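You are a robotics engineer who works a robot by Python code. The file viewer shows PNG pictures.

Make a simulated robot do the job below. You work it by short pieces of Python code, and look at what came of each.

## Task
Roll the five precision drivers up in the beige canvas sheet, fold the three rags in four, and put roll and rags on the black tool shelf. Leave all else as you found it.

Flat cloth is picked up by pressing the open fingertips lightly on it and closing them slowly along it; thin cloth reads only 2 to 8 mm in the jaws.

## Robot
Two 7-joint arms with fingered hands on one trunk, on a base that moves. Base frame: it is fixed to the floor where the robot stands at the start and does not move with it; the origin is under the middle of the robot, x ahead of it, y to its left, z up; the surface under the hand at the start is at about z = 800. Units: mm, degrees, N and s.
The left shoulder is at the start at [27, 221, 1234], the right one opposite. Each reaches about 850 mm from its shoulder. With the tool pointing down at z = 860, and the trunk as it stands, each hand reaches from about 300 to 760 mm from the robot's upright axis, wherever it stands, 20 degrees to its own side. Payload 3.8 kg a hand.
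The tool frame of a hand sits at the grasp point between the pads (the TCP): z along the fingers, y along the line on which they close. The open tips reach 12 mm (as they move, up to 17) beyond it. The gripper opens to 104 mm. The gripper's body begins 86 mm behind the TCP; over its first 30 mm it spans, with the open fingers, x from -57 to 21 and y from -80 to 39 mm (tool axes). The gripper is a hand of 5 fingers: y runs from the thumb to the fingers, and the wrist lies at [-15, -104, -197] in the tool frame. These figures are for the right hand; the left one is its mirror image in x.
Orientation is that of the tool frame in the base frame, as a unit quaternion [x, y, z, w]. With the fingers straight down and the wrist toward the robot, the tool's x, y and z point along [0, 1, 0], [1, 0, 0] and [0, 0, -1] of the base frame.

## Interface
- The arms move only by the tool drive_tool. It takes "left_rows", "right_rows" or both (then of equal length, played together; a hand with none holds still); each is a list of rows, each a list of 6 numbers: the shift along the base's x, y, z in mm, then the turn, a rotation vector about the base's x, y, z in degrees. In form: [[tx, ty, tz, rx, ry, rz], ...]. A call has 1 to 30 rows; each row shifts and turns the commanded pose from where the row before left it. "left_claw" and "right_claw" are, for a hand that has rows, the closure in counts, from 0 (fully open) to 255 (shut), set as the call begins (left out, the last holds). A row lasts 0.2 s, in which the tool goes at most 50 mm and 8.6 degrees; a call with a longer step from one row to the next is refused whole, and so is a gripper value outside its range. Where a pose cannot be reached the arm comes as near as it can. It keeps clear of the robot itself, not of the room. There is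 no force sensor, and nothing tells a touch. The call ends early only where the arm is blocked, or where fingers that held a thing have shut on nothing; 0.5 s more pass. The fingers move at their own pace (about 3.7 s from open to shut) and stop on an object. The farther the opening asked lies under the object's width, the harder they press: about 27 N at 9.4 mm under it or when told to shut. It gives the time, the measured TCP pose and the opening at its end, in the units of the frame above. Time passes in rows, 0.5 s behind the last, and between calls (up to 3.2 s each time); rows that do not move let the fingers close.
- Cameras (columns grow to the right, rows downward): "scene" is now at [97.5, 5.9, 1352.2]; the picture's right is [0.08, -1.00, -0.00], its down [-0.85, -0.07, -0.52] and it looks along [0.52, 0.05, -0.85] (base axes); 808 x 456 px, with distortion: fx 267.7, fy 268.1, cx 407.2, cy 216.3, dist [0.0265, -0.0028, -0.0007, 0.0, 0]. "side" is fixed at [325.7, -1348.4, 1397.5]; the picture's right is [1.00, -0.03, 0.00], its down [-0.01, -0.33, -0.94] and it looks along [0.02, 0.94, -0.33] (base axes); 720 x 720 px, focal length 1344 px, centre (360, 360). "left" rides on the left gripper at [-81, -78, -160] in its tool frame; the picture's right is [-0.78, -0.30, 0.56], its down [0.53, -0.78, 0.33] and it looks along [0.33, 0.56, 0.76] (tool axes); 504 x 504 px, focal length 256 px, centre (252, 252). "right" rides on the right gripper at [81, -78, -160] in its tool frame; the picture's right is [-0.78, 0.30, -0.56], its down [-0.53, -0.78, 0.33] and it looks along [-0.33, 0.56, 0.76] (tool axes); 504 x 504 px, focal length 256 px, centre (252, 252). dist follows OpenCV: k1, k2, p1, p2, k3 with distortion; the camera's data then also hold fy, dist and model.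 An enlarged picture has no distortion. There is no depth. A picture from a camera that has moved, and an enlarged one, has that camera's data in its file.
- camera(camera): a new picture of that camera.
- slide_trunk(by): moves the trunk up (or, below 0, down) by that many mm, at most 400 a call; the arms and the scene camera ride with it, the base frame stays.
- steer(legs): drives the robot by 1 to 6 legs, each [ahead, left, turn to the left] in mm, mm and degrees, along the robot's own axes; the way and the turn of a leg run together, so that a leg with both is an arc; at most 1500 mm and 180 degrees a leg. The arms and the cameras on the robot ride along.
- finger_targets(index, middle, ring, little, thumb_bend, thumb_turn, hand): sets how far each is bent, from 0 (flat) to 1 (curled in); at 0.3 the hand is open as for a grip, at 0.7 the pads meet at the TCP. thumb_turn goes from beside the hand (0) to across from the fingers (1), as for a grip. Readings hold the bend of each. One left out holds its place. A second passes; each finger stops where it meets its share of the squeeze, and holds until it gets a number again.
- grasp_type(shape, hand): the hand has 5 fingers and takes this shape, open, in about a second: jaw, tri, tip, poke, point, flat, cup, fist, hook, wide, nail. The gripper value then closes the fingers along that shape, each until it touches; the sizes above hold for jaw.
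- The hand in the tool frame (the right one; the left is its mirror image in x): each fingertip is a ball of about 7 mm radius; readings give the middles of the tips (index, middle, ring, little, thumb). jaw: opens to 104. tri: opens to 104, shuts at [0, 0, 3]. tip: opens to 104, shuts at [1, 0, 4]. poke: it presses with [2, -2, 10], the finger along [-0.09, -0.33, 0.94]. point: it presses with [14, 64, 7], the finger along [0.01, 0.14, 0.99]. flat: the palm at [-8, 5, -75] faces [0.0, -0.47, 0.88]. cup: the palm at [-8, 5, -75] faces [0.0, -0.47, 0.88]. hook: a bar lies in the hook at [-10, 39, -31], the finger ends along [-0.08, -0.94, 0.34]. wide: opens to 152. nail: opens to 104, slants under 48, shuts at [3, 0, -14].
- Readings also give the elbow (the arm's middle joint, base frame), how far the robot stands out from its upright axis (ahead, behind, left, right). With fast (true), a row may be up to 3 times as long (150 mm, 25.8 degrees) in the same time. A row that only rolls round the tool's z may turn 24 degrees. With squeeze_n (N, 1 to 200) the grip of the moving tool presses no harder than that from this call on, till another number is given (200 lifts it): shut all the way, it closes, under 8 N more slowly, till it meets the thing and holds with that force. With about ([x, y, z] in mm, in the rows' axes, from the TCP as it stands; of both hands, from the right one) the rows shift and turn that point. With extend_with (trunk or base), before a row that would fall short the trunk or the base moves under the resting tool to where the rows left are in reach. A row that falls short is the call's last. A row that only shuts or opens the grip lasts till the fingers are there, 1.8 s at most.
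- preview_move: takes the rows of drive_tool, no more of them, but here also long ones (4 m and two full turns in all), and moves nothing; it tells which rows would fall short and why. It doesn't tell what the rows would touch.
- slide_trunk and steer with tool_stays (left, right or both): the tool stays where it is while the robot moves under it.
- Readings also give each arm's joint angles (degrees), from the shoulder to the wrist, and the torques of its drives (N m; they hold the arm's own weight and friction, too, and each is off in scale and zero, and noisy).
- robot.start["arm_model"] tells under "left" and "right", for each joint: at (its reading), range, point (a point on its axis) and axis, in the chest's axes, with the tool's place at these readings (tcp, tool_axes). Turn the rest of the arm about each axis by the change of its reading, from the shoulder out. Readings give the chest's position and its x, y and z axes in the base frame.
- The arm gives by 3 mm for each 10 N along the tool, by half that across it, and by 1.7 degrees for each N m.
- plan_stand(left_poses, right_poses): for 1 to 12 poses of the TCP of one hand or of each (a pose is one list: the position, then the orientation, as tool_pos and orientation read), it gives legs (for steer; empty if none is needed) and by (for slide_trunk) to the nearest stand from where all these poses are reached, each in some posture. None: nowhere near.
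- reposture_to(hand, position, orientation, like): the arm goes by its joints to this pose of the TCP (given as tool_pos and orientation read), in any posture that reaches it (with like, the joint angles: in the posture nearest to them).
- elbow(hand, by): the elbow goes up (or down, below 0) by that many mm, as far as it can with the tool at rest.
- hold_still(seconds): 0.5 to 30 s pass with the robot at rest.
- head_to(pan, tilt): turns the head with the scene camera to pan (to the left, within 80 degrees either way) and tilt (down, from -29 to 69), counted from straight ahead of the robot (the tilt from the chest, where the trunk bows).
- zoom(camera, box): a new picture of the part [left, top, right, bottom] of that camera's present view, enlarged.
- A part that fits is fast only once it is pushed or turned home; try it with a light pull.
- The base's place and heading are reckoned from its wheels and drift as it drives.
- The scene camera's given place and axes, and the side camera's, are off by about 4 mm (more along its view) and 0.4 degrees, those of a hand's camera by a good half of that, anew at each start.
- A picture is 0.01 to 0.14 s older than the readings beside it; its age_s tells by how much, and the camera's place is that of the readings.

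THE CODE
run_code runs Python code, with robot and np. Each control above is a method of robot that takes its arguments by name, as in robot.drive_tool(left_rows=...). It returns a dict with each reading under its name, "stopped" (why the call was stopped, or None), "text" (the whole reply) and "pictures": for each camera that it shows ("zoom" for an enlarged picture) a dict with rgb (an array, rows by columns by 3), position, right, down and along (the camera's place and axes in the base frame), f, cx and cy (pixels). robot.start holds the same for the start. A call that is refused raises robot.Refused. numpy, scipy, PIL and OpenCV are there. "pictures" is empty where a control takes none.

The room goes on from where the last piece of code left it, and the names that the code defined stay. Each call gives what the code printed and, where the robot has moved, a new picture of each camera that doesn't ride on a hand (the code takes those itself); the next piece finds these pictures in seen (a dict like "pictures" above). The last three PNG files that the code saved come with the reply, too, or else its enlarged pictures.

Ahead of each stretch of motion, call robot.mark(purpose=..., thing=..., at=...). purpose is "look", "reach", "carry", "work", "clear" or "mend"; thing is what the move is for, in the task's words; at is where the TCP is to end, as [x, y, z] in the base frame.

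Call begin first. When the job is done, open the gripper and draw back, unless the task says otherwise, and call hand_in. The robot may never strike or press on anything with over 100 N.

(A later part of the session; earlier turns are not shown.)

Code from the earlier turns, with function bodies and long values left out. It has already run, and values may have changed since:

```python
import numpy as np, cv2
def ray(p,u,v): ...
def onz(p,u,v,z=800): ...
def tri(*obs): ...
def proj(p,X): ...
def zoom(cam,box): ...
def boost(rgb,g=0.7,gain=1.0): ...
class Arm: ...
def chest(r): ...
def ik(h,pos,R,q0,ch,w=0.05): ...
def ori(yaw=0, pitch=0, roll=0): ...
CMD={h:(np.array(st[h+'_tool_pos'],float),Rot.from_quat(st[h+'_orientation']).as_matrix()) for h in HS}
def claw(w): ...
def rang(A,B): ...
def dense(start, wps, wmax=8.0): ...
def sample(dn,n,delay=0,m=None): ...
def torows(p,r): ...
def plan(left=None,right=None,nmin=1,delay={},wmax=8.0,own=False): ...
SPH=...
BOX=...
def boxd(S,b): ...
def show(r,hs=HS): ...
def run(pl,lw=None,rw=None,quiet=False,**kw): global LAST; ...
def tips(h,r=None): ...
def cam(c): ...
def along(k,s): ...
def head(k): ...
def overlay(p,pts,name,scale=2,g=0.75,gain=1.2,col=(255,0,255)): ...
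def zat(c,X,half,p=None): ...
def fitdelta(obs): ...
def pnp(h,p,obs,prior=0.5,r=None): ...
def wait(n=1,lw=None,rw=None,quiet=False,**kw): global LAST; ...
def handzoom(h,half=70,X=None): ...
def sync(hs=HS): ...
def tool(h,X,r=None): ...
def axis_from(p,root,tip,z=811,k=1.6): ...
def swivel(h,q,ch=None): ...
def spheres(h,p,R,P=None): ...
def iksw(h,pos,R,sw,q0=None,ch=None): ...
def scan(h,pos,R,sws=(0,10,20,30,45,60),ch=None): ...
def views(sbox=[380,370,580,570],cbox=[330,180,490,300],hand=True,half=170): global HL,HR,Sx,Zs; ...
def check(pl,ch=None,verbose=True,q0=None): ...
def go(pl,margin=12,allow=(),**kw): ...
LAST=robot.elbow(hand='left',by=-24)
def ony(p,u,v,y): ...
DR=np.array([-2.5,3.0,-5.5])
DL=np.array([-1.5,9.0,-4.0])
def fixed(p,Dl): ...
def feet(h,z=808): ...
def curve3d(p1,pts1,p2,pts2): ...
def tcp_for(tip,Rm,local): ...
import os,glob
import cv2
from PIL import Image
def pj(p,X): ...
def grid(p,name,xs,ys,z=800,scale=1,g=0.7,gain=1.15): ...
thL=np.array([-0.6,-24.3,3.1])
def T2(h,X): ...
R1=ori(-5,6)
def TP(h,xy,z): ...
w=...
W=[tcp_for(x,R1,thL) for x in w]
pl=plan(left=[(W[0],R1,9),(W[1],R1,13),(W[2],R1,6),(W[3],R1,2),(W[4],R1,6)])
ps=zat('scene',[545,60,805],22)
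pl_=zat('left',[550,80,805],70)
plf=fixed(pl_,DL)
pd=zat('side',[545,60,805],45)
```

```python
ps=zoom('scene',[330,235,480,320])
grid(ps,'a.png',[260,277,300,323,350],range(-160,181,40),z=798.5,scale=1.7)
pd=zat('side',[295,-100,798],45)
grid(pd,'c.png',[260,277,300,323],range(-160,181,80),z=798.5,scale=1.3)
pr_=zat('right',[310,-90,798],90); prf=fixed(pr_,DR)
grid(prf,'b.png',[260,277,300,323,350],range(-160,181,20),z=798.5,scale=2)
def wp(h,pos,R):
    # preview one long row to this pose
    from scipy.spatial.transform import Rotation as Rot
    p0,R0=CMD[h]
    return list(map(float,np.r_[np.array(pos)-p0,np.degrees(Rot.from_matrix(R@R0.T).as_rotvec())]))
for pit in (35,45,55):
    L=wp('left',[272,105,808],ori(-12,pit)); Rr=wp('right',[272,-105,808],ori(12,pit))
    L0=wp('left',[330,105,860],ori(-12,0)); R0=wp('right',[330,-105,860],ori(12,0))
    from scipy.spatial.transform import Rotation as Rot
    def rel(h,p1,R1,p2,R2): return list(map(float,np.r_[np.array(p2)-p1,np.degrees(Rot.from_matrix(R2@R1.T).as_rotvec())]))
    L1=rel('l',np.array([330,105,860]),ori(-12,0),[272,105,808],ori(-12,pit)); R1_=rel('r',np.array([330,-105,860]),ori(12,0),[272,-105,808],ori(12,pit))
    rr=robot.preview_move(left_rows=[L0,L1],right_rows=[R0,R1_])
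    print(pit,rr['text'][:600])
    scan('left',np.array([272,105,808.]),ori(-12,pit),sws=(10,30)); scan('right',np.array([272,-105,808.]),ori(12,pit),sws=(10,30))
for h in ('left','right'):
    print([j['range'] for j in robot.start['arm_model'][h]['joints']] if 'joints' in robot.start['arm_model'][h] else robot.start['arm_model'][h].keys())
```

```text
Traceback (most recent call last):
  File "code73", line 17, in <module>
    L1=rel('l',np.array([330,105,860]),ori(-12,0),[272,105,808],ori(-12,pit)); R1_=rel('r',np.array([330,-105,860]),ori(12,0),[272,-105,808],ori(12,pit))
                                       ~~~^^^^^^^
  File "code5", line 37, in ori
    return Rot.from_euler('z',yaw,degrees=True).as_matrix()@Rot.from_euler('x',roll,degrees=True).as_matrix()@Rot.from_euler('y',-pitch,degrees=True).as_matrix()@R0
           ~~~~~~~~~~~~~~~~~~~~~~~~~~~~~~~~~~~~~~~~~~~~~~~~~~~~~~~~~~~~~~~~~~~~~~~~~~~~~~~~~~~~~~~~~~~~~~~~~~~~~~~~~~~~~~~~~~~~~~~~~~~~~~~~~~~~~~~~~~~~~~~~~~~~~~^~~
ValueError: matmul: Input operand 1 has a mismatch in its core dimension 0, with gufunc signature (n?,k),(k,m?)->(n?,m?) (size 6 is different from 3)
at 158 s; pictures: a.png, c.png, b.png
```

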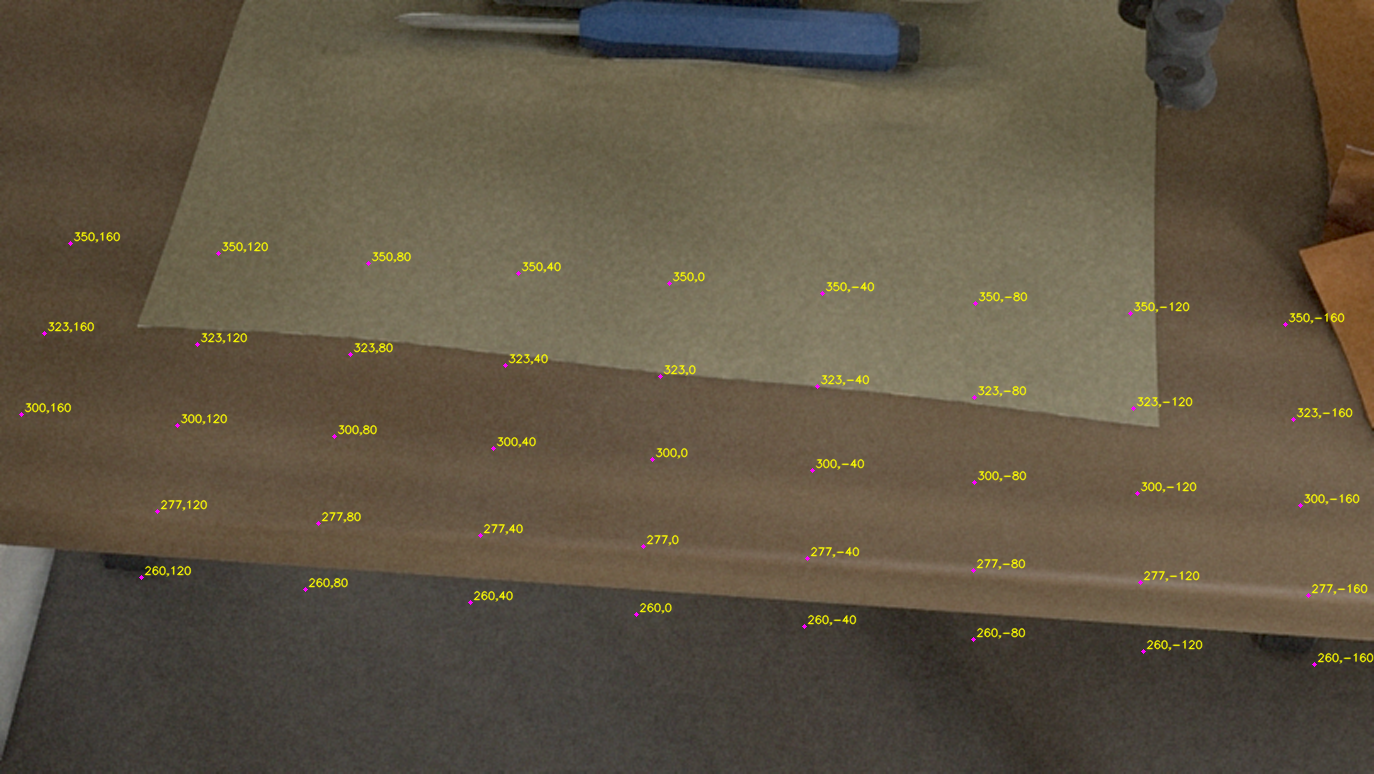

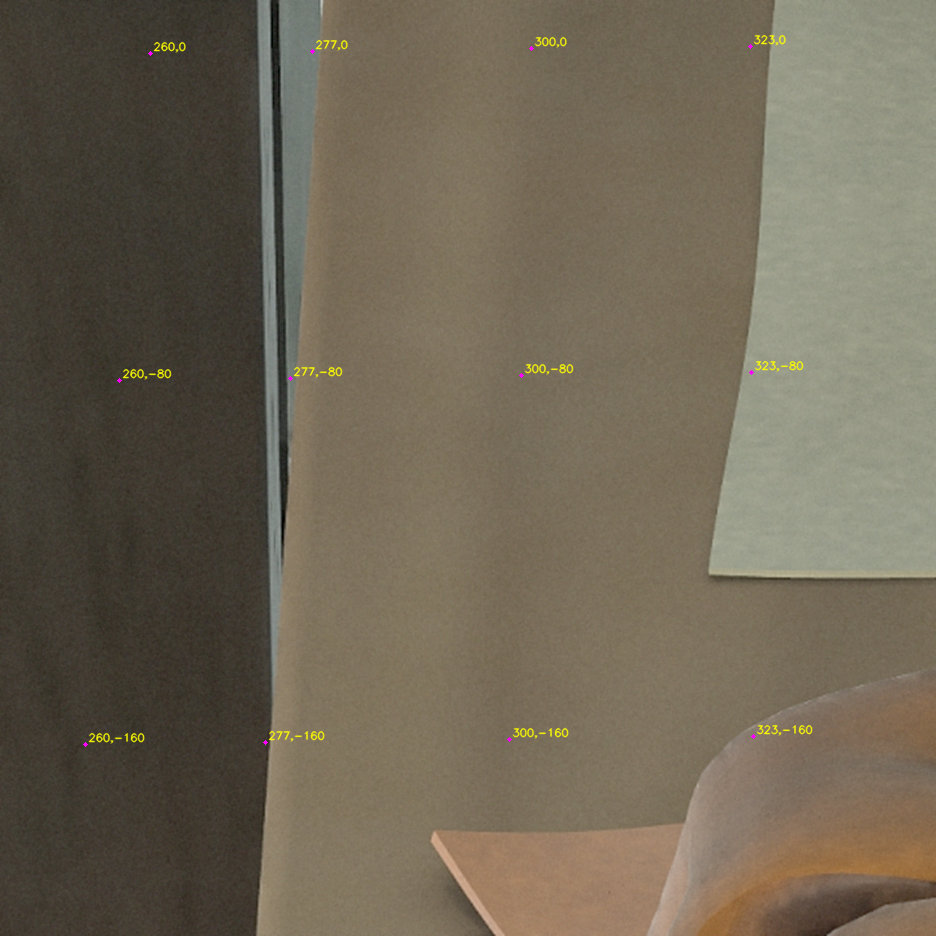

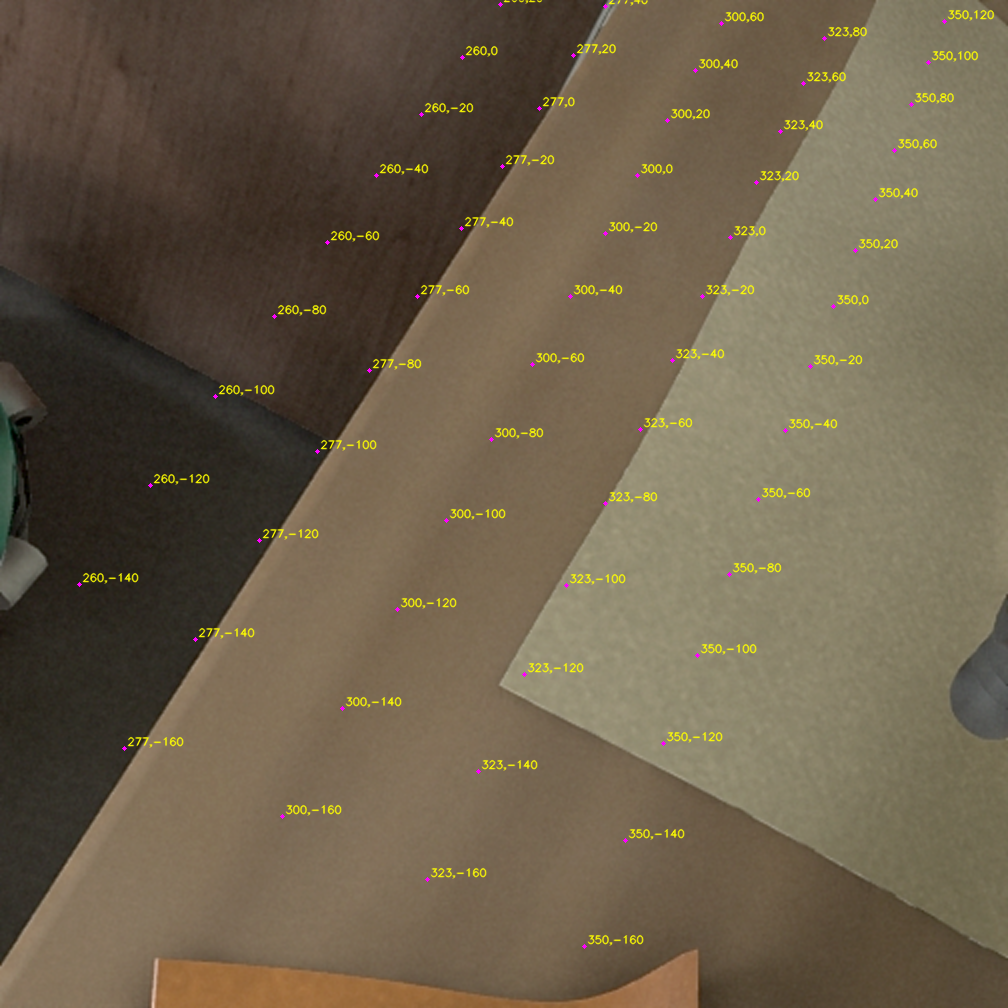

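```python
from scipy.spatial.transform import Rotation as Rot
R0=np.array([[0,1,0],[1,0,0],[0,0,-1.]])
def ori(yaw=0,pitch=0,roll=0):
    return Rot.from_euler('z',yaw,degrees=True).as_matrix()@Rot.from_euler('x',roll,degrees=True).as_matrix()@Rot.from_euler('y',-pitch,degrees=True).as_matrix()@np.array([[0,1,0],[1,0,0],[0,0,-1.]])
import types,builtins
used=set()
def names(co):
    s=set(co.co_names)
    for k in co.co_consts:
        if isinstance(k,types.CodeType): s|=names(k)
    return s
for n,f in list(globals().items()):
    if isinstance(f,types.FunctionType) and f.__code__.co_filename.startswith('code'):
        g=[x for x in names(f.__code__) if x in globals() and not isinstance(globals()[x],(types.FunctionType,types.ModuleType,type))]
        if g: print(n,g)
def ypr(R):
    M=R@R0.T
    z,x,y=Rot.from_matrix(M).as_euler('ZXY',degrees=True)
    return np.round([z,-y,x],1)
print({h:ypr(CMD[h][1]) for h in CMD})
def rel(p1,R1,p2,R2): return list(map(float,np.r_[np.array(p2,float)-np.array(p1,float),np.degrees(Rot.from_matrix(R2@R1.T).as_rotvec())]))
def prev(left=None,right=None):
    kw={}
    for h,w_ in (('left',left),('right',right)):
        if w_:
            p,R=CMD[h]; rows=[]
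            for q,Q in w_:
                rows.append(rel(p,R,q,Q)); p,R=q,Q
            kw[h+'_rows']=rows
    return robot.preview_move(**kw)['text']
for pit in (35,45,55):
    print(pit,prev([([330,105,860],ori(-12,0)),([272,105,808],ori(-12,pit))],[([330,-105,860],ori(12,0)),([272,-105,808],ori(12,pit))])[:700])
    scan('left',np.array([272,105,808.]),ori(-12,pit),sws=(10,30)); scan('right',np.array([272,-105,808.]),ori(12,pit),sws=(10,30))
print(robot.start['arm_model']['left'])
```

```text
zoom ['robot']
chest ['T']
ik ['T', 'ARM']
rang ['T']
plan ['CMD']
spheres ['T', 'SPH']
check ['CMD', 'BOX', 'LAST', 'HS', 'ARM']
show ['CMD']
run ['robot', 'CMD', 'LAST', 'HS']
tips ['T', 'LAST']
cam ['robot']
along ['D']
head ['D']
pnp ['LAST']
wait ['robot', 'LAST']
handzoom ['CMD']
sync ['CMD', 'LAST']
tool ['T', 'LAST']
swivel ['T', 'LAST', 'ARM']
iksw ['LAST', 'T', 'ARM']
views ['HR', 'Sx', 'HL', 'Zs']
go ['robot']
f ['CMD']
T2 ['DL', 'DR']
wp ['CMD', 'T']
rel ['T']
{'left': array([ 9.9,  9.8, -1.6]), 'right': array([85.,  4.,  0.])}
35 every row is in reach
left fingertips at the last pose, as now bent (base frame): [[290.0, 95.0, 818.0], [294.0, 111.0, 818.0], [296.0, 128.0, 822.0], [294.0, 144.0, 833.0], [254.0, 109.0, 792.0]]
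right fingertips at the last pose, as now bent (base frame): [[303.0, -92.0, 826.0], [306.0, -109.0, 826.0], [308.0, -126.0, 829.0], [305.0, -141.0, 840.0], [243.0, -111.0, 784.0]]
  sw 10 [-39.1  13.7  -9.  122.5 -21.3  -7.1  26.1] 0.0 [-224.2  241.7 1004.3]
  sw 30 [-34.3  31.5 -18.9 122.5 -63.6 -19.7  80.6] 0.0 [-186.6  321.3 1016. ]
  sw 10 [-21.3  28.8 -38.6 119.1 -64.9 -34.5  77.4] 0.0 [-144.1 -389.8  984. ]
  sw 30 [ -5.1  41.  -56.7 119.1 -61.5 -49.1  88.4] 0.0 [ -73.3 -438.4  997.8]
45 every row is in reach
left fingertips at the last pose, as now bent (base frame): [[288.0, 95.0, 821.0], [292.0, 112.0, 822.0], [293.0, 129.0, 825.0], [290.0, 145.0, 835.0], [257.0, 108.0, 789.0]]
right fingertips at the last pose, as now bent (base frame): [[299.0, -93.0, 831.0], [303.0, -110.0, 831.0], [304.0, -127.0, 834.0], [300.0, -142.0, 844.0], [248.0, -110.0, 779.0]]
  sw 10 [-39.5  13.   -9.1 115.9  17.   10.7 -13.1] 0.0 [-226.4  238.2 1005. ]
  sw 30 [-34.7  30.1 -20.2 115.9  69.5  22.4 -54.9] 0.0 [-190.4  314.9 1014.2]
  sw 10 [-20.8  29.8 -41.4 112.8  87.6  36.  -76.1] 0.0 [-141.9 -393.4  985. ]
  sw 30 [ -4.1  40.8 -60.9 112.8  99.   51.7 -74.8] 0.0 [ -71.4 -436.7  996.5]
55 right hand would fall short: row 2 (row 2: the arm would meet the robot's body; short by 4.0 mm and 2.0 degrees; the last pose is in reach with the trunk moved by -50.0 mm; with extend_with the robot looks for a place from which the rows are in reach)
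left fingertips at the last pose, as now bent (base frame): [[286.0, 96.0, 824.0], [290.0, 112.0, 825.0], [290.0, 130.0, 827.0], [285.0, 146.0, 837.0], [260.0, 107.0, 787.0]]
right fingertips at the last pose, as now bent (base frame): [[295.0, -94.0, 836.0], [298.0, -111.0, 836.0], [299.0, -128.0, 838.0], [293.0, -143.0, 847.0], [253.0, -109.0, 775.0]]
  sw 10 [ -37.6   12.1   -9.6  107.8 -172.5  -26.6  175.9] 0.0 [-219.5  233.6  998.8]
  sw 30 [ -32.7   28.4  -22.   107.8 -135.5  -33.5  148.3] 0.0 [-185.7  306.3 1006.2]
  sw 10 [-18.9  29.1 -43.9 104.9  66.3  43.3 -56. ] 0.0 [-135.  -389.2  980.6]
  sw 30 [ -2.6  38.9 -64.3 104.8  82.9  57.7 -61.1] 0.0 [ -67.3 -427.9  990.1]
{'at': [-7.59, 16.83, -0.31, 143.02, 10.87, -93.11, 13.51], 'range': [[-66.0, 170.0], [-23.0, 147.0], [-147.0, 147.0], [2.0, 144.0], [-164.0, 164.0], [-115.0, 115.0], [-172.0, 172.0]], 'point': [[39.8, 152.1, 0.3], [39.8, 221.1, 0.3], [28.8, 246.4, -82.9], [32.3, 305.5, -280.8], [126.6, 285.9, -229.7], [282.0, 233.6, -78.5], [318.1, 233.6, -120.1]], 'axis': [[0.0, -1.0, 0.0], [0.9913, 0.0, -0.132], [0.1263, -0.2896, 0.9488], [-0.0436, -0.9571, -0.2863], [-0.697, 0.2344, -0.6776], [-0.1777, -0.972, -0.1535], [-0.6558, 0.0007, 0.7549]], 'slides': [False, False, False, False, False, False, False], 'tcp': [399.9, 218.5, -268.1], 'tool_axes': [[0.0015, 1.0, 0.0003], [0.9976, -0.0015, 0.0694], [0.0694, 0.0002, -0.9976]]}
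at 158 s; pictures: scene, side
```

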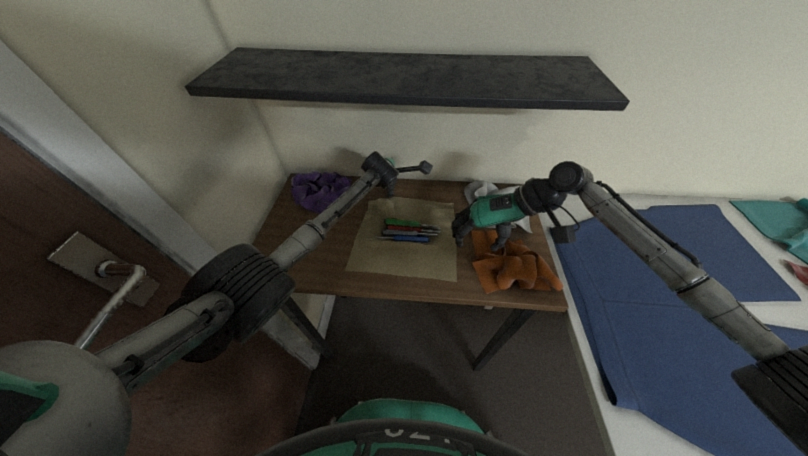

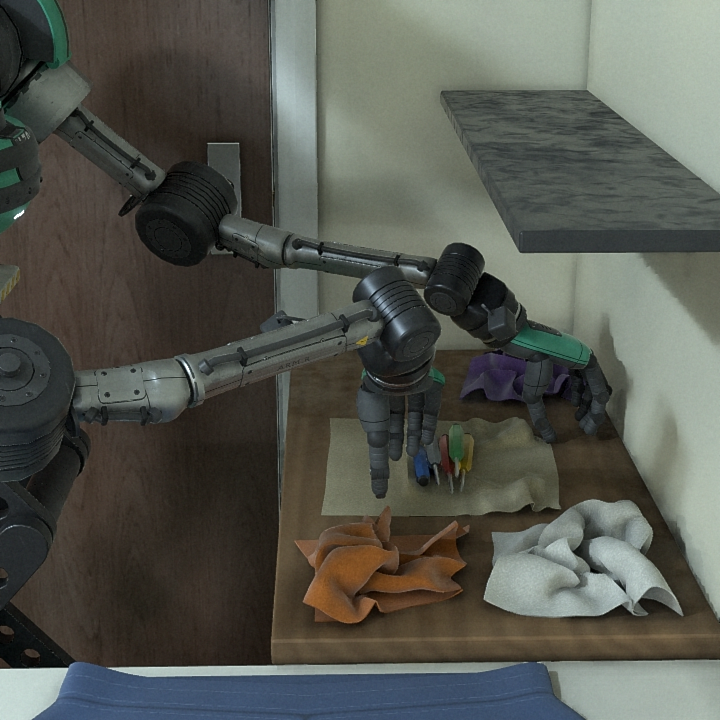

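```python
def tiploc(h,wd,which):
    s=1 if h=='right' else -1
    half=wd/2+7.6
    return {'index':np.array([6*s,half,3.6]),'middle':np.array([-11*s,half,4.0]),'fingers':np.array([-2.5*s,half,3.8]),'thumb':np.array([0,-half-0.5,2.8])}[which]
ZT=803.5
XE=278.0
RL=ori(-12,30);RR=ori(12,30)
def fp(h,xy,hh,Rm,wd,which='fingers'):
    v=T2(h,[xy[0],xy[1],0]); v[2]=ZT+hh
    return tcp_for(v,Rm,tiploc(h,wd,which))
WD=90
Ls=fp('left',(327+26,112),8,RL,WD); Rs=fp('right',(320.5+26,-104),8,RR,WD)
Le=fp('left',(XE+12,112),5.5,RL,WD); Re=fp('right',(XE+12,-104),5.5,RR,WD)
print(Ls,Rs,Le,Re)
for h,P_,Rm in (('left',Ls,RL),('right',Rs,RR)):
    print('thumb',P_+Rm@tiploc(h,WD,'thumb')+(DL if h=='left' else DR))
pL,RL0=CMD['left']
plA=plan(left=[(pL+[-3,2,25],None,12),(np.array([480,115,880.]),ori(-8,15),40),(Ls+[-4,0,78],RL,40),(Ls+[-2,0,12],RL,18)],
        right=[(np.array([350,-150,885.]),ori(45,10),25),(Rs+[-4,0,78],RR,25),(Rs+[-2,0,12],RR,18)])
check(plA)
print(prev([(Ls+[0,0,78],RL),(Ls,RL),(Le,RL)],[(Rs+[0,0,78],RR),(Rs,RR),(Re,RR)])[:500])
for P_ in (Ls,Le): scan('left',P_,RL,sws=(10,20,30))
for P_ in (Rs,Re): scan('right',P_,RR,sws=(10,20,30))
```

```text
[307.6 110.4 788.5] [ 302.1 -114.4  788.5] [244.6 110.4 786. ] [ 245.6 -114.4  786. ]
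thumb [262.5 128.7 755.5]
thumb [ 256.  -120.7  754. ]
left end q [-26.1  31.6 -19.3 120.2 -34.8 -22.8  55.9] elbow [-154.2  321.8  999.6]
right end q [-28.9   5.  -19.6 117.9 -27.2 -20.2  22.7] elbow [-186.6 -280.9  972.6]
rows 15 {'left back': (15, 3, 1), 'left lever': (-46, 16, 6), 'left leftwall': (-40, 16, 10), 'left table': (4, 13, 15), 'right table': (7, 13, 15)} {'q2': (np.float64(3.6), 0)}
every row is in reach
left fingertips at the last pose, as now bent (base frame): [[263.0, 100.0, 794.0], [267.0, 116.0, 794.0], [269.0, 134.0, 798.0], [269.0, 149.0, 810.0], [225.0, 114.0, 772.0]]
right fingertips at the last pose, as now bent (base frame): [[278.0, -101.0, 801.0], [281.0, -118.0, 801.0], [283.0, -135.0, 804.0], [282.0, -150.0, 816.0], [215.0, -121.0, 764.0]]
  sw 10 [-30.4  11.1  -7.8 117.6   4.4 -15.5   0.4] 0.0 [-189.   229.4  979.1]
  sw 20 [-28.8  19.9 -12.7 117.6 -18.1 -16.5  29.9] 0.0 [-176.4  270.5  984.5]
  sw 30 [-26.2  28.5 -18.2 117.6 -34.3 -20.1  53.2] 0.0 [-157.7  308.5  993.3]
  sw 10 [-42.5  13.5  -8.2 122.9 -12.7  -8.9  17. ] 0.0 [-237.9  241.3 1015. ]
  sw 20 [-40.8  22.6 -12.8 122.9 -45.2 -13.2  55.7] 0.0 [-222.5  283.1 1018.9]
  sw 30 [-38.1  31.4 -18.  122.9 -57.3 -19.7  74.1] 0.0 [-200.5  321.5 1025.2]
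  sw 10 [-19.6  22.2 -31.7 115.3 -46.9 -29.6  58.5] 0.0 [-139.2 -361.1  970. ]
  sw 20 [-14.   29.4 -38.8 115.3 -49.3 -35.6  68.4] 0.0 [-111.  -392.5  975.8]
  sw 30 [ -6.8  35.9 -47.4 115.3 -49.8 -41.7  76.8] 0.0 [ -78.8 -418.8  985.2]
  sw 10 [-23.6  31.5 -39.3 119.9 -60.9 -36.3  75.8] 0.0 [-151.3 -401.6  993. ]
  sw 20 [-16.   38.  -47.9 119.9 -60.  -43.4  82.1] 0.0 [-116.4 -427.8  997.8]
  sw 30 [ -6.4  43.5 -58.4 119.9 -58.2 -50.5  87.8] 0.0 [ -78.2 -447.9 1005.6]
at 158 s; pictures: scene, side
```

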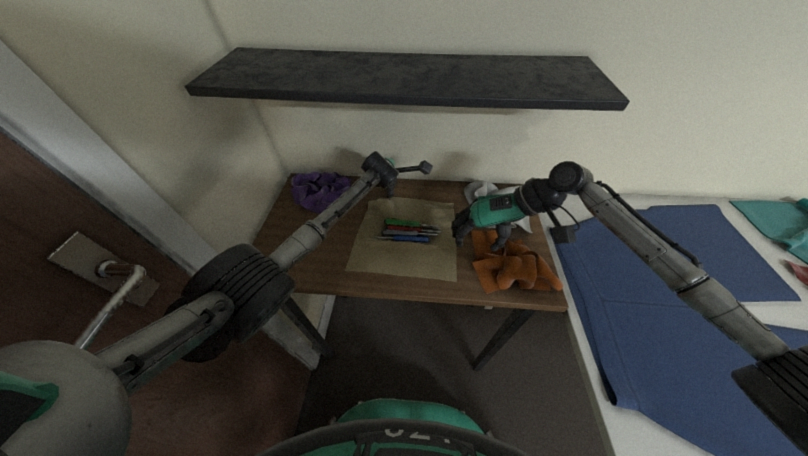

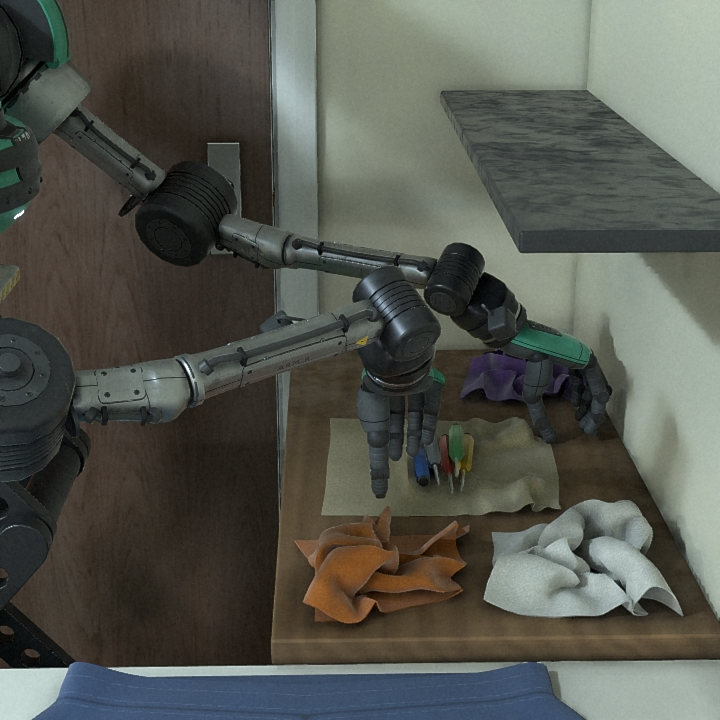

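```python
mid=np.array([535,85,868.]); Rm=ori(0,12)
scan('left',mid,Rm,sws=(0,10,20,30,45))
pl=plan(left=[(pL+[-3,2,25],None,12),(mid,Rm,35)],right=[(np.array([352,-152,885.]),ori(48,10),25)])
robot.mark(purpose='reach',thing='beige canvas sheet',at=[float(x) for x in Ls])
r=go(pl,lw=WD,rw=WD)
print(swivel('left',np.array(LAST['left_joint angles'])))
```

```text
sw 0 [ 23.6  -3.4  -9.1  86.7  -8.6 -58.8  10.9] 0.0 [ 74.3 154.8 971. ]
  sw 10 [ 25.1   3.7 -16.   86.7  -4.8 -59.6  18.4] 0.0 [ 81.  187.1 973.6]
  sw 20 [ 27.6  10.4 -23.3  86.7  -1.  -59.9  25.9] 0.0 [ 89.8 218.1 981.5]
  sw 30 [ 31.   16.9 -31.   86.7   2.8 -59.8  33.4] 0.0 [100.4 246.8 994.4]
  sw 45 [ 38.   25.5 -44.   86.7   8.5 -58.8  44.7] 0.0 [ 118.9  283.6 1022.1]
left end q [ 33.7  20.8 -36.4  86.7   5.3 -59.5  38.3] elbow [ 108.1  263.8 1005.3]
right end q [ 13.7  44.7 -29.2 118.6  51.3 -53.5  -9.1] elbow [   9.7 -460.4 1024.4]
rows 6 {'left back': (15, 3, 1), 'left lever': (10, 16, 6)} {'q2': (np.float64(3.6), 0)}
NOT RUN: ['left lever']
Traceback (most recent call last):
  File "code76", line 5, in <module>
    r=go(pl,lw=WD,rw=WD)
  File "code47", line 31, in go
    if bad: print('NOT RUN:',bad);raise SystemExit
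                                  ^^^^^^^^^^^^^^^^
SystemExit
at 158 s; pictures: none, as the robot has not moved
```

```python
mid=np.array([560,55,862.]); Rm=ori(4,11)
scan('left',mid,Rm,sws=(0,10,20,30,45))
pl=plan(left=[(pL+[-3,2,25],None,12),(mid,Rm,30)],right=[(np.array([356,-155,885.]),ori(52,10),25)])
r=go(pl,lw=WD,rw=WD)
print(swivel('left',np.array(LAST['left_joint angles'])))
```

```text
sw 0 [ 30.2  -6.3 -12.3  75.9 -15.6 -57.7  20.7] 0.0 [102.6 138.3 988.7]
  sw 10 [ 31.9  -0.1 -19.8  75.9 -11.  -59.1  27.3] 0.0 [110.5 166.1 991.1]
  sw 20 [ 34.5   5.8 -27.6  75.9  -6.2 -59.9  34. ] 0.0 [119.9 192.7 998. ]
  sw 30 [ 38.   11.3 -35.7  75.9  -1.4 -60.3  40.6] 0.0 [ 130.7  217.1 1009.4]
  sw 45 [ 44.7  18.5 -48.9  75.9   5.8 -60.   50.7] 0.0 [ 148.7  248.2 1033.9]
left end q [ 39.   12.7 -37.9  75.9  -0.1 -60.4  42.4] elbow [ 133.7  223.1 1013.1]
right end q [ 16.   45.6 -30.1 116.1  57.6 -53.2 -15.5] elbow [  17.4 -463.9 1030.2]
rows 6 {'left back': (15, 3, 1)} {'q2': (np.float64(3.6), 0)}
t 159.2 stopped None chest [-92.9, -44.0, 1236.2]
left [559.   55.3 861.8] err [-1.   0.3 -0.2] 0.3 w 90.8 elbow [135.1, 226.1, 1013.8] q [39.3, 13.3, -38.8, 76.4, 0.1, -60.8, 43.3] tq [15.08, -0.79, 4.07, 6.12, -0.38, 0.57, -0.05]
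    tips [[-6.2, 52.3, 3.2], [11.5, 52.3, 3.9], [27.7, 52.0, 0.2], [42.3, 48.8, -14.6], [-0.4, -54.3, 2.8]]
right [ 356.5 -155.1  884.7] err [ 0.5 -0.1 -0.3] 0.2 w 92.0 elbow [22.1, -472.1, 1039.9] q [18.0, 48.1, -32.9, 116.2, 58.7, -50.9, -14.0] tq [9.76, 3.78, 7.1, 4.66, 0.26, 1.11, -0.02]
    tips [[5.7, 52.1, 3.9], [-11.8, 51.5, 3.8], [-27.6, 52.8, 0.4], [-42.1, 52.3, -15.8], [-0.5, -53.9, 3.2]]
(np.float64(33.6), 524, array([ 135. ,  225.9, 1013.8]))
at 159 s; pictures: scene, side
```

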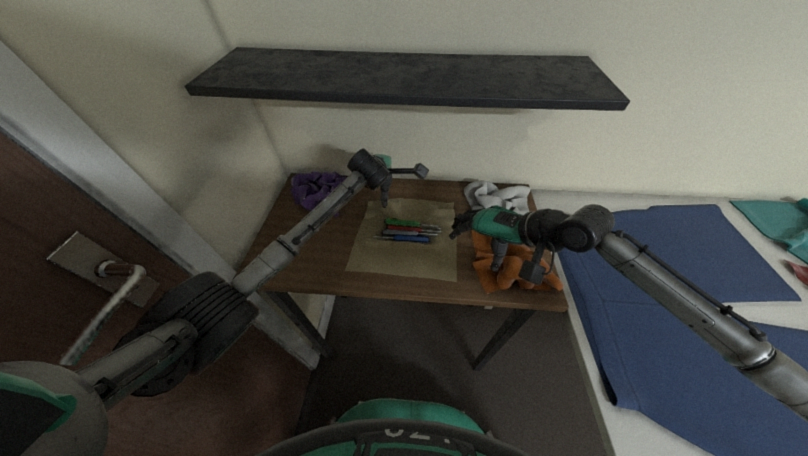

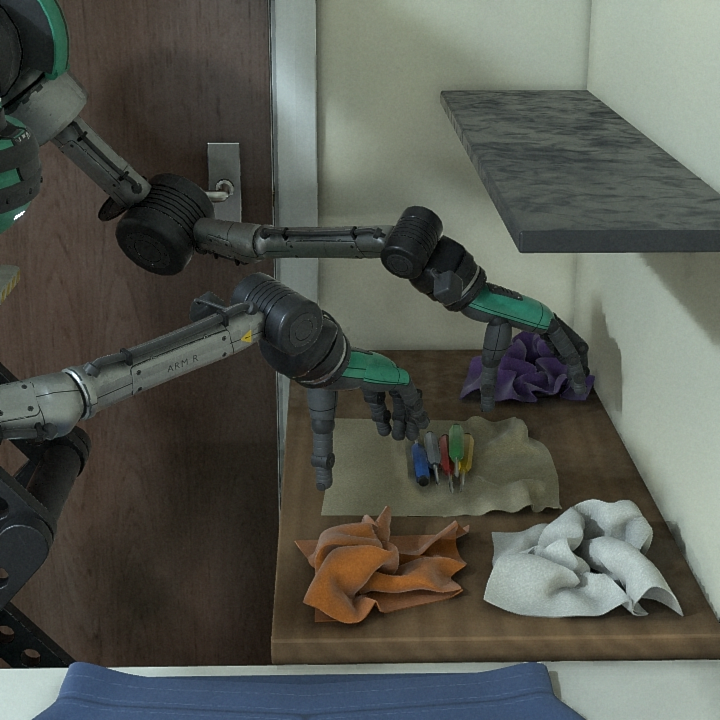

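```python
robot.mark(purpose='reach',thing='beige canvas sheet',at=[float(x) for x in Ls])
LAST=robot.elbow(hand='left',by=-21); sync()
print(LAST['stopped'],LAST['left_elbow'],swivel('left',np.array(LAST['left_joint angles'])))
plA=plan(left=[(np.array([440,100,875.]),ori(-6,18),40),(Ls+[-4,0,78],RL,40),(Ls+[-2,0,12],RL,18)],
        right=[(Rs+[-4,0,85],RR,14),(Rs+[-2,0,12],RR,18)])
check(plA)
```

```text
None [120.0, 193.2, 997.0] (np.float64(20.1), 525, array([120.5, 193.1, 997.5]))
left end q [-29.   23.4 -13.9 120.3 -22.2 -19.1  36.6] elbow [-174.   286.4  989.6]
right end q [-28.7   5.9 -20.1 118.  -28.5 -20.6  24.6] elbow [-185.2 -284.8  971.9]
rows 12 {'left lever': (21, 16, 3), 'left leftwall': (9, 16, 7), 'left table': (4, 13, 12), 'right table': (7, 13, 12)} {'q2': (np.float64(5.8), 0)}
at 160 s; pictures: scene, side
```

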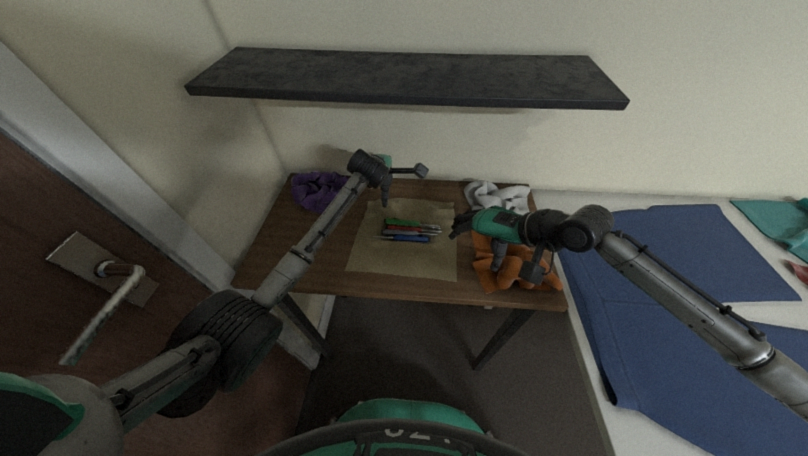

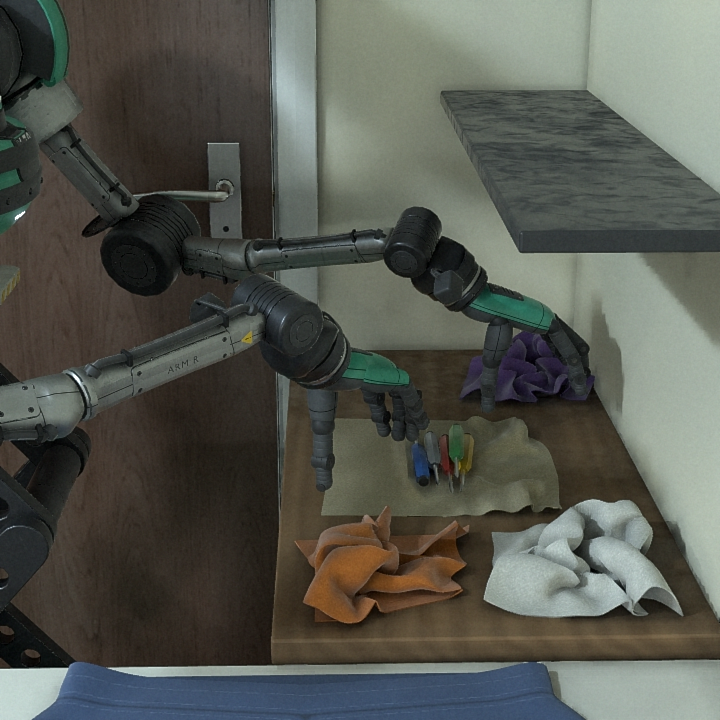

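```python
print(BOX, SPH if len(str(SPH))<1500 else '')
for yl,hh in ((-12,68),(-5,68),(0,66)):
    RL=ori(yl,30)
    Ls=fp('left',(327+26,110),8,RL,WD)
    plA=plan(left=[(np.array([450,85,868.]),ori(0,20),40),(Ls+[-2,-4,hh],RL,40),(Ls+[-2,0,12],RL,18)],
        right=[(Rs+[-4,0,85],RR,14),(Rs+[-2,0,12],RR,18)])
    print(yl,Ls); check(plA)
```

```text
{'shelf': ([475, -362, 1132], [665, 390, 1150]), 'back': ([665, -900, 0], [900, 900, 2500]), 'leftwall': ([-900, 405, 0], [900, 900, 2500]), 'lever': ([62, 350, 1004], [202, 420, 1027]), 'table': ([277, -360, 770], [665, 392, 798.5])} [[   6.   30.  -25.   12.]
 [ -28.   30.  -25.   12.]
 [ -43.   35.  -35.   12.]
 [   8.   42.  -62.   16.]
 [ -12.   42.  -62.   16.]
 [ -40.   40.  -66.   16.]
 [ -15.   10.  -95.   32.]
 [   5.    5.  -95.   25.]
 [ -38.    5.  -95.   22.]
 [ -15.  -25. -120.   38.]
 [ -15.  -60. -155.   45.]
 [ -15. -104. -197.   48.]
 [   0.  -40.  -65.   22.]
 [   0.  -25.  -30.   13.]
 [  86.  -86. -171.   28.]
 [  45.  -80. -168.   12.]]
-12 [307.6 108.4 788.5]
left end q [-27.8  26.6 -16.3 120.3 -28.4 -20.7  45.4] elbow [-166.   300.6  992.6]
right end q [-28.7   5.9 -20.1 118.  -28.5 -20.6  24.6] elbow [-185.2 -284.8  971.9]
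rows 12 {'left lever': (41, 16, 3), 'left leftwall': (2, 16, 8), 'hands': (57, (14, 14), 7), 'left table': (4, 13, 12), 'right table': (7, 13, 12)} {'q2': (np.float64(5.8), 0)}
-5 [307.  102.6 788.5]
left end q [-28.1  21.1 -18.5 120.5 -41.3 -26.4  53.9] elbow [-173.4  273.3  983.9]
right end q [-28.7   5.9 -20.1 118.  -28.5 -20.6  24.6] elbow [-185.2 -284.8  971.9]
rows 12 {'left lever': (40, 16, 3), 'left leftwall': (31, 16, 8), 'hands': (36, (14, 14), 8), 'left table': (5, 13, 12), 'right table': (7, 13, 12)} {'q2': (np.float64(5.8), 0)}
0 [307.   98.5 788.5]
left end q [-27.1  19.3 -21.6 120.  -49.6 -32.2  61.2] elbow [-171.1  263.3  979.2]
right end q [-28.7   5.9 -20.1 118.  -28.5 -20.6  24.6] elbow [-185.2 -284.8  971.9]
rows 12 {'left lever': (40, 16, 3), 'hands': (19, (14, 14), 8), 'left table': (5, 13, 12), 'right table': (7, 13, 12)} {'q2': (np.float64(5.8), 0)}
at 160 s; pictures: none, as the robot has not moved
```

```python
RL=ori(-5,30)
Ls=fp('left',(327+26,114),8,RL,WD)
plA=plan(left=[(np.array([450,85,868.]),ori(0,20),40),(Ls+[-4,-2,70],RL,40),(Ls+[-3,0,14],RL,18)],
        right=[(Rs+[-4,0,85],RR,14),(Rs+[-2,0,14],RR,18)])
robot.mark(purpose='reach',thing='beige canvas sheet',at=[float(x) for x in Ls])
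r=go(plA,allow=('left table','right table'))
pd=zat('side',[300,-100,790],60)
grid(pd,'c.png',[260,278,300,323,350],[-104],z=798.5,scale=1.2)
ims=[]
for h,D_,y0 in (('left',DL,114),('right',DR,-104)):
    p_=fixed(zat(h,[305,y0,795],130),D_)
    grid(p_,'t.png',[260,278,300,323,350],range(y0-40,y0+41,20),z=798.5,scale=1.6); ims.append(np.array(Image.open('t.png')))
Image.fromarray(np.hstack(ims)).save('b.png'); os.remove('t.png')
print(tips('left')+DL,tips('right')+DR)
```

```text
left end q [-28.7  21.3 -17.7 121.1 -40.2 -26.1  53.1] elbow [-175.7  274.8  985.6]
right end q [-28.7   6.  -20.2 118.4 -28.4 -21.   24.6] elbow [-185.2 -285.6  972. ]
rows 12 {'left lever': (41, 16, 3), 'left leftwall': (28, 16, 8), 'hands': (41, (14, 14), 8), 'left table': (7, 13, 12)} {'q2': (np.float64(5.8), 0)}
t 162.8 stopped None chest [-93.1, -43.6, 1235.7]
left [303.3 107.4 801.9] err [-0.7  0.8 -0.6] 0.4 w 90.8 elbow [-171.9, 282.9, 987.1] q [-28.3, 23.0, -18.8, 121.0, -42.8, -27.1, 57.1] tq [0.61, 2.46, 1.31, 7.74, -0.29, 0.52, -0.05]
    tips [[-6.2, 52.3, 3.2], [11.5, 52.3, 3.9], [27.7, 52.0, 0.2], [42.3, 48.8, -14.6], [-0.4, -54.3, 2.8]]
right [ 300.  -114.3  802.2] err [-0.1  0.1 -0.3] 0.1 w 92.0 elbow [-174.9, -308.7, 970.1] q [-26.7, 11.0, -23.2, 118.4, -35.6, -23.4, 36.1] tq [3.09, -1.4, 0.68, 8.01, -0.02, 1.05, -0.02]
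    tips [[5.7, 52.1, 3.9], [-11.8, 51.5, 3.8], [-27.6, 52.8, 0.4], [-42.1, 52.3, -15.8], [-0.5, -53.9, 3.2]]
[[347.9 106.4 821.4]
 [349.8 124.  820.8]
 [349.  140.3 823.9]
 [340.  155.7 835. ]
 [256.4 119.7 768.2]] [[ 342.3  -96.   819.4]
 [ 345.4 -113.2  819.2]
 [ 348.1 -128.8  822.9]
 [ 342.7 -144.7  836.7]
 [ 253.5 -121.1  766.9]]
at 163 s; pictures: scene, side, c.png, b.png
```

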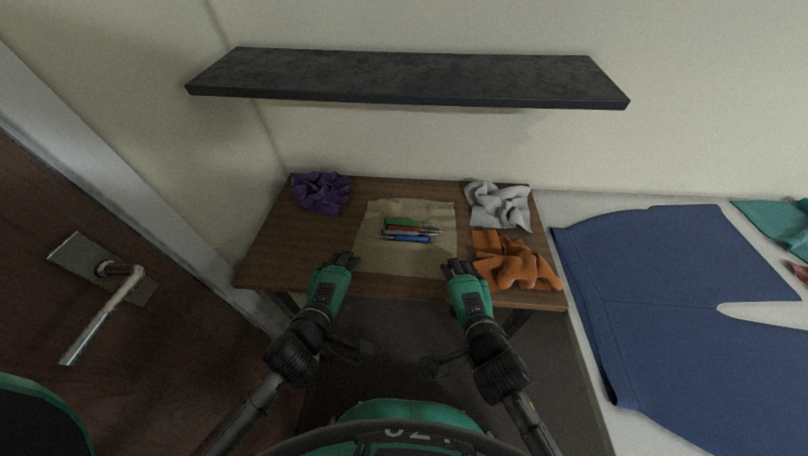

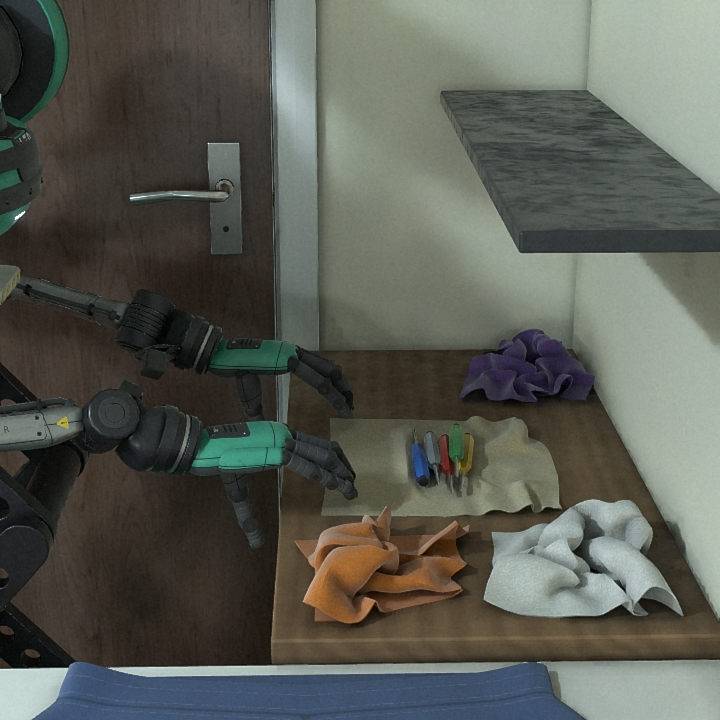

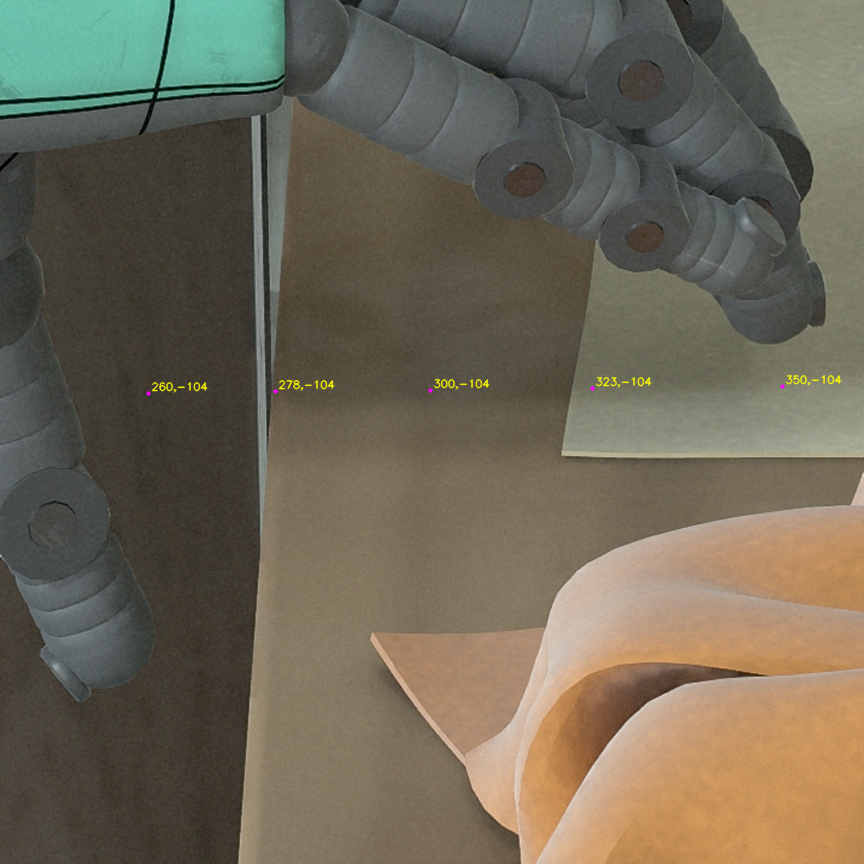

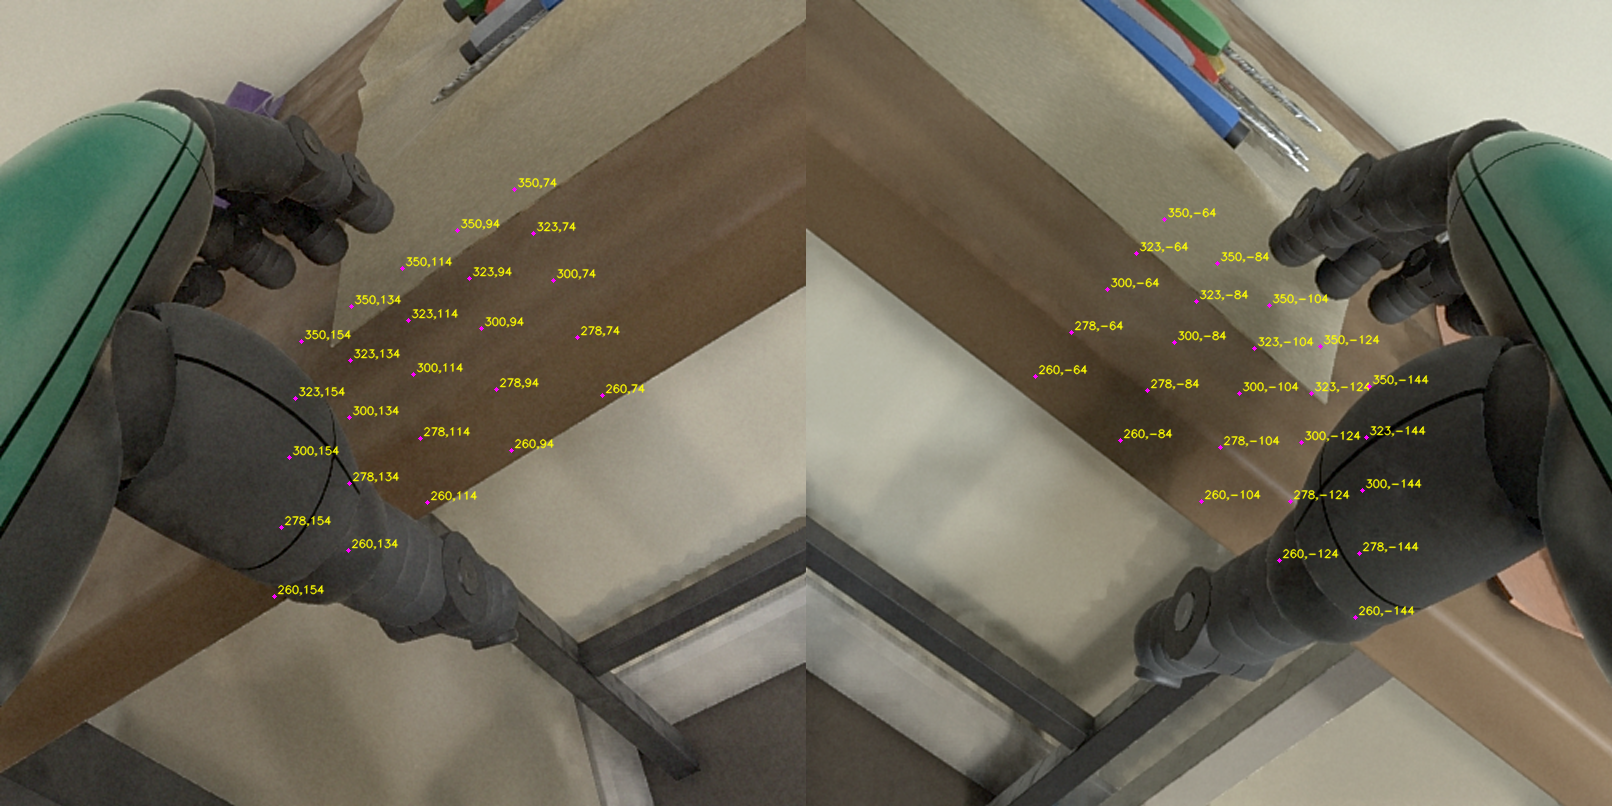

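```python
def marktips(p,name=None,hs=('left','right'),scale=1.2,rad=7.0,g=0.7):
    im=(np.clip((p['rgb']/255.)**g*1.15,0,1)*255).astype(np.uint8).copy()
    im=cv2.resize(im,None,fx=scale,fy=scale,interpolation=cv2.INTER_CUBIC)
    for h in hs:
        for k,X in enumerate(tips(h)+(DL if h=='left' else DR)):
            u,v=pj(p,X)*scale
            d=np.dot(X-np.array(p['position']),np.array(p['along']))
            if -50<u<im.shape[1]+50 and -50<v<im.shape[0]+50:
                cv2.circle(im,(int(u),int(v)),int(rad*p['f']/d*scale),[(255,0,255),(0,255,255),(255,255,0),(0,255,0),(255,80,80)][k],1,cv2.LINE_AA)
    if name: Image.fromarray(im).save(name)
    return im
i1=marktips(zat('side',[300,-110,795],60),hs=('right',))
i2=marktips(zat('side',[305,115,795],60),hs=('left',))
Image.fromarray(np.hstack([i1,i2])).save('c.png')
marktips(zoom('scene',[320,240,490,300]),'a.png',scale=1.8);
```

```text
at 163 s; pictures: c.png, a.png
```

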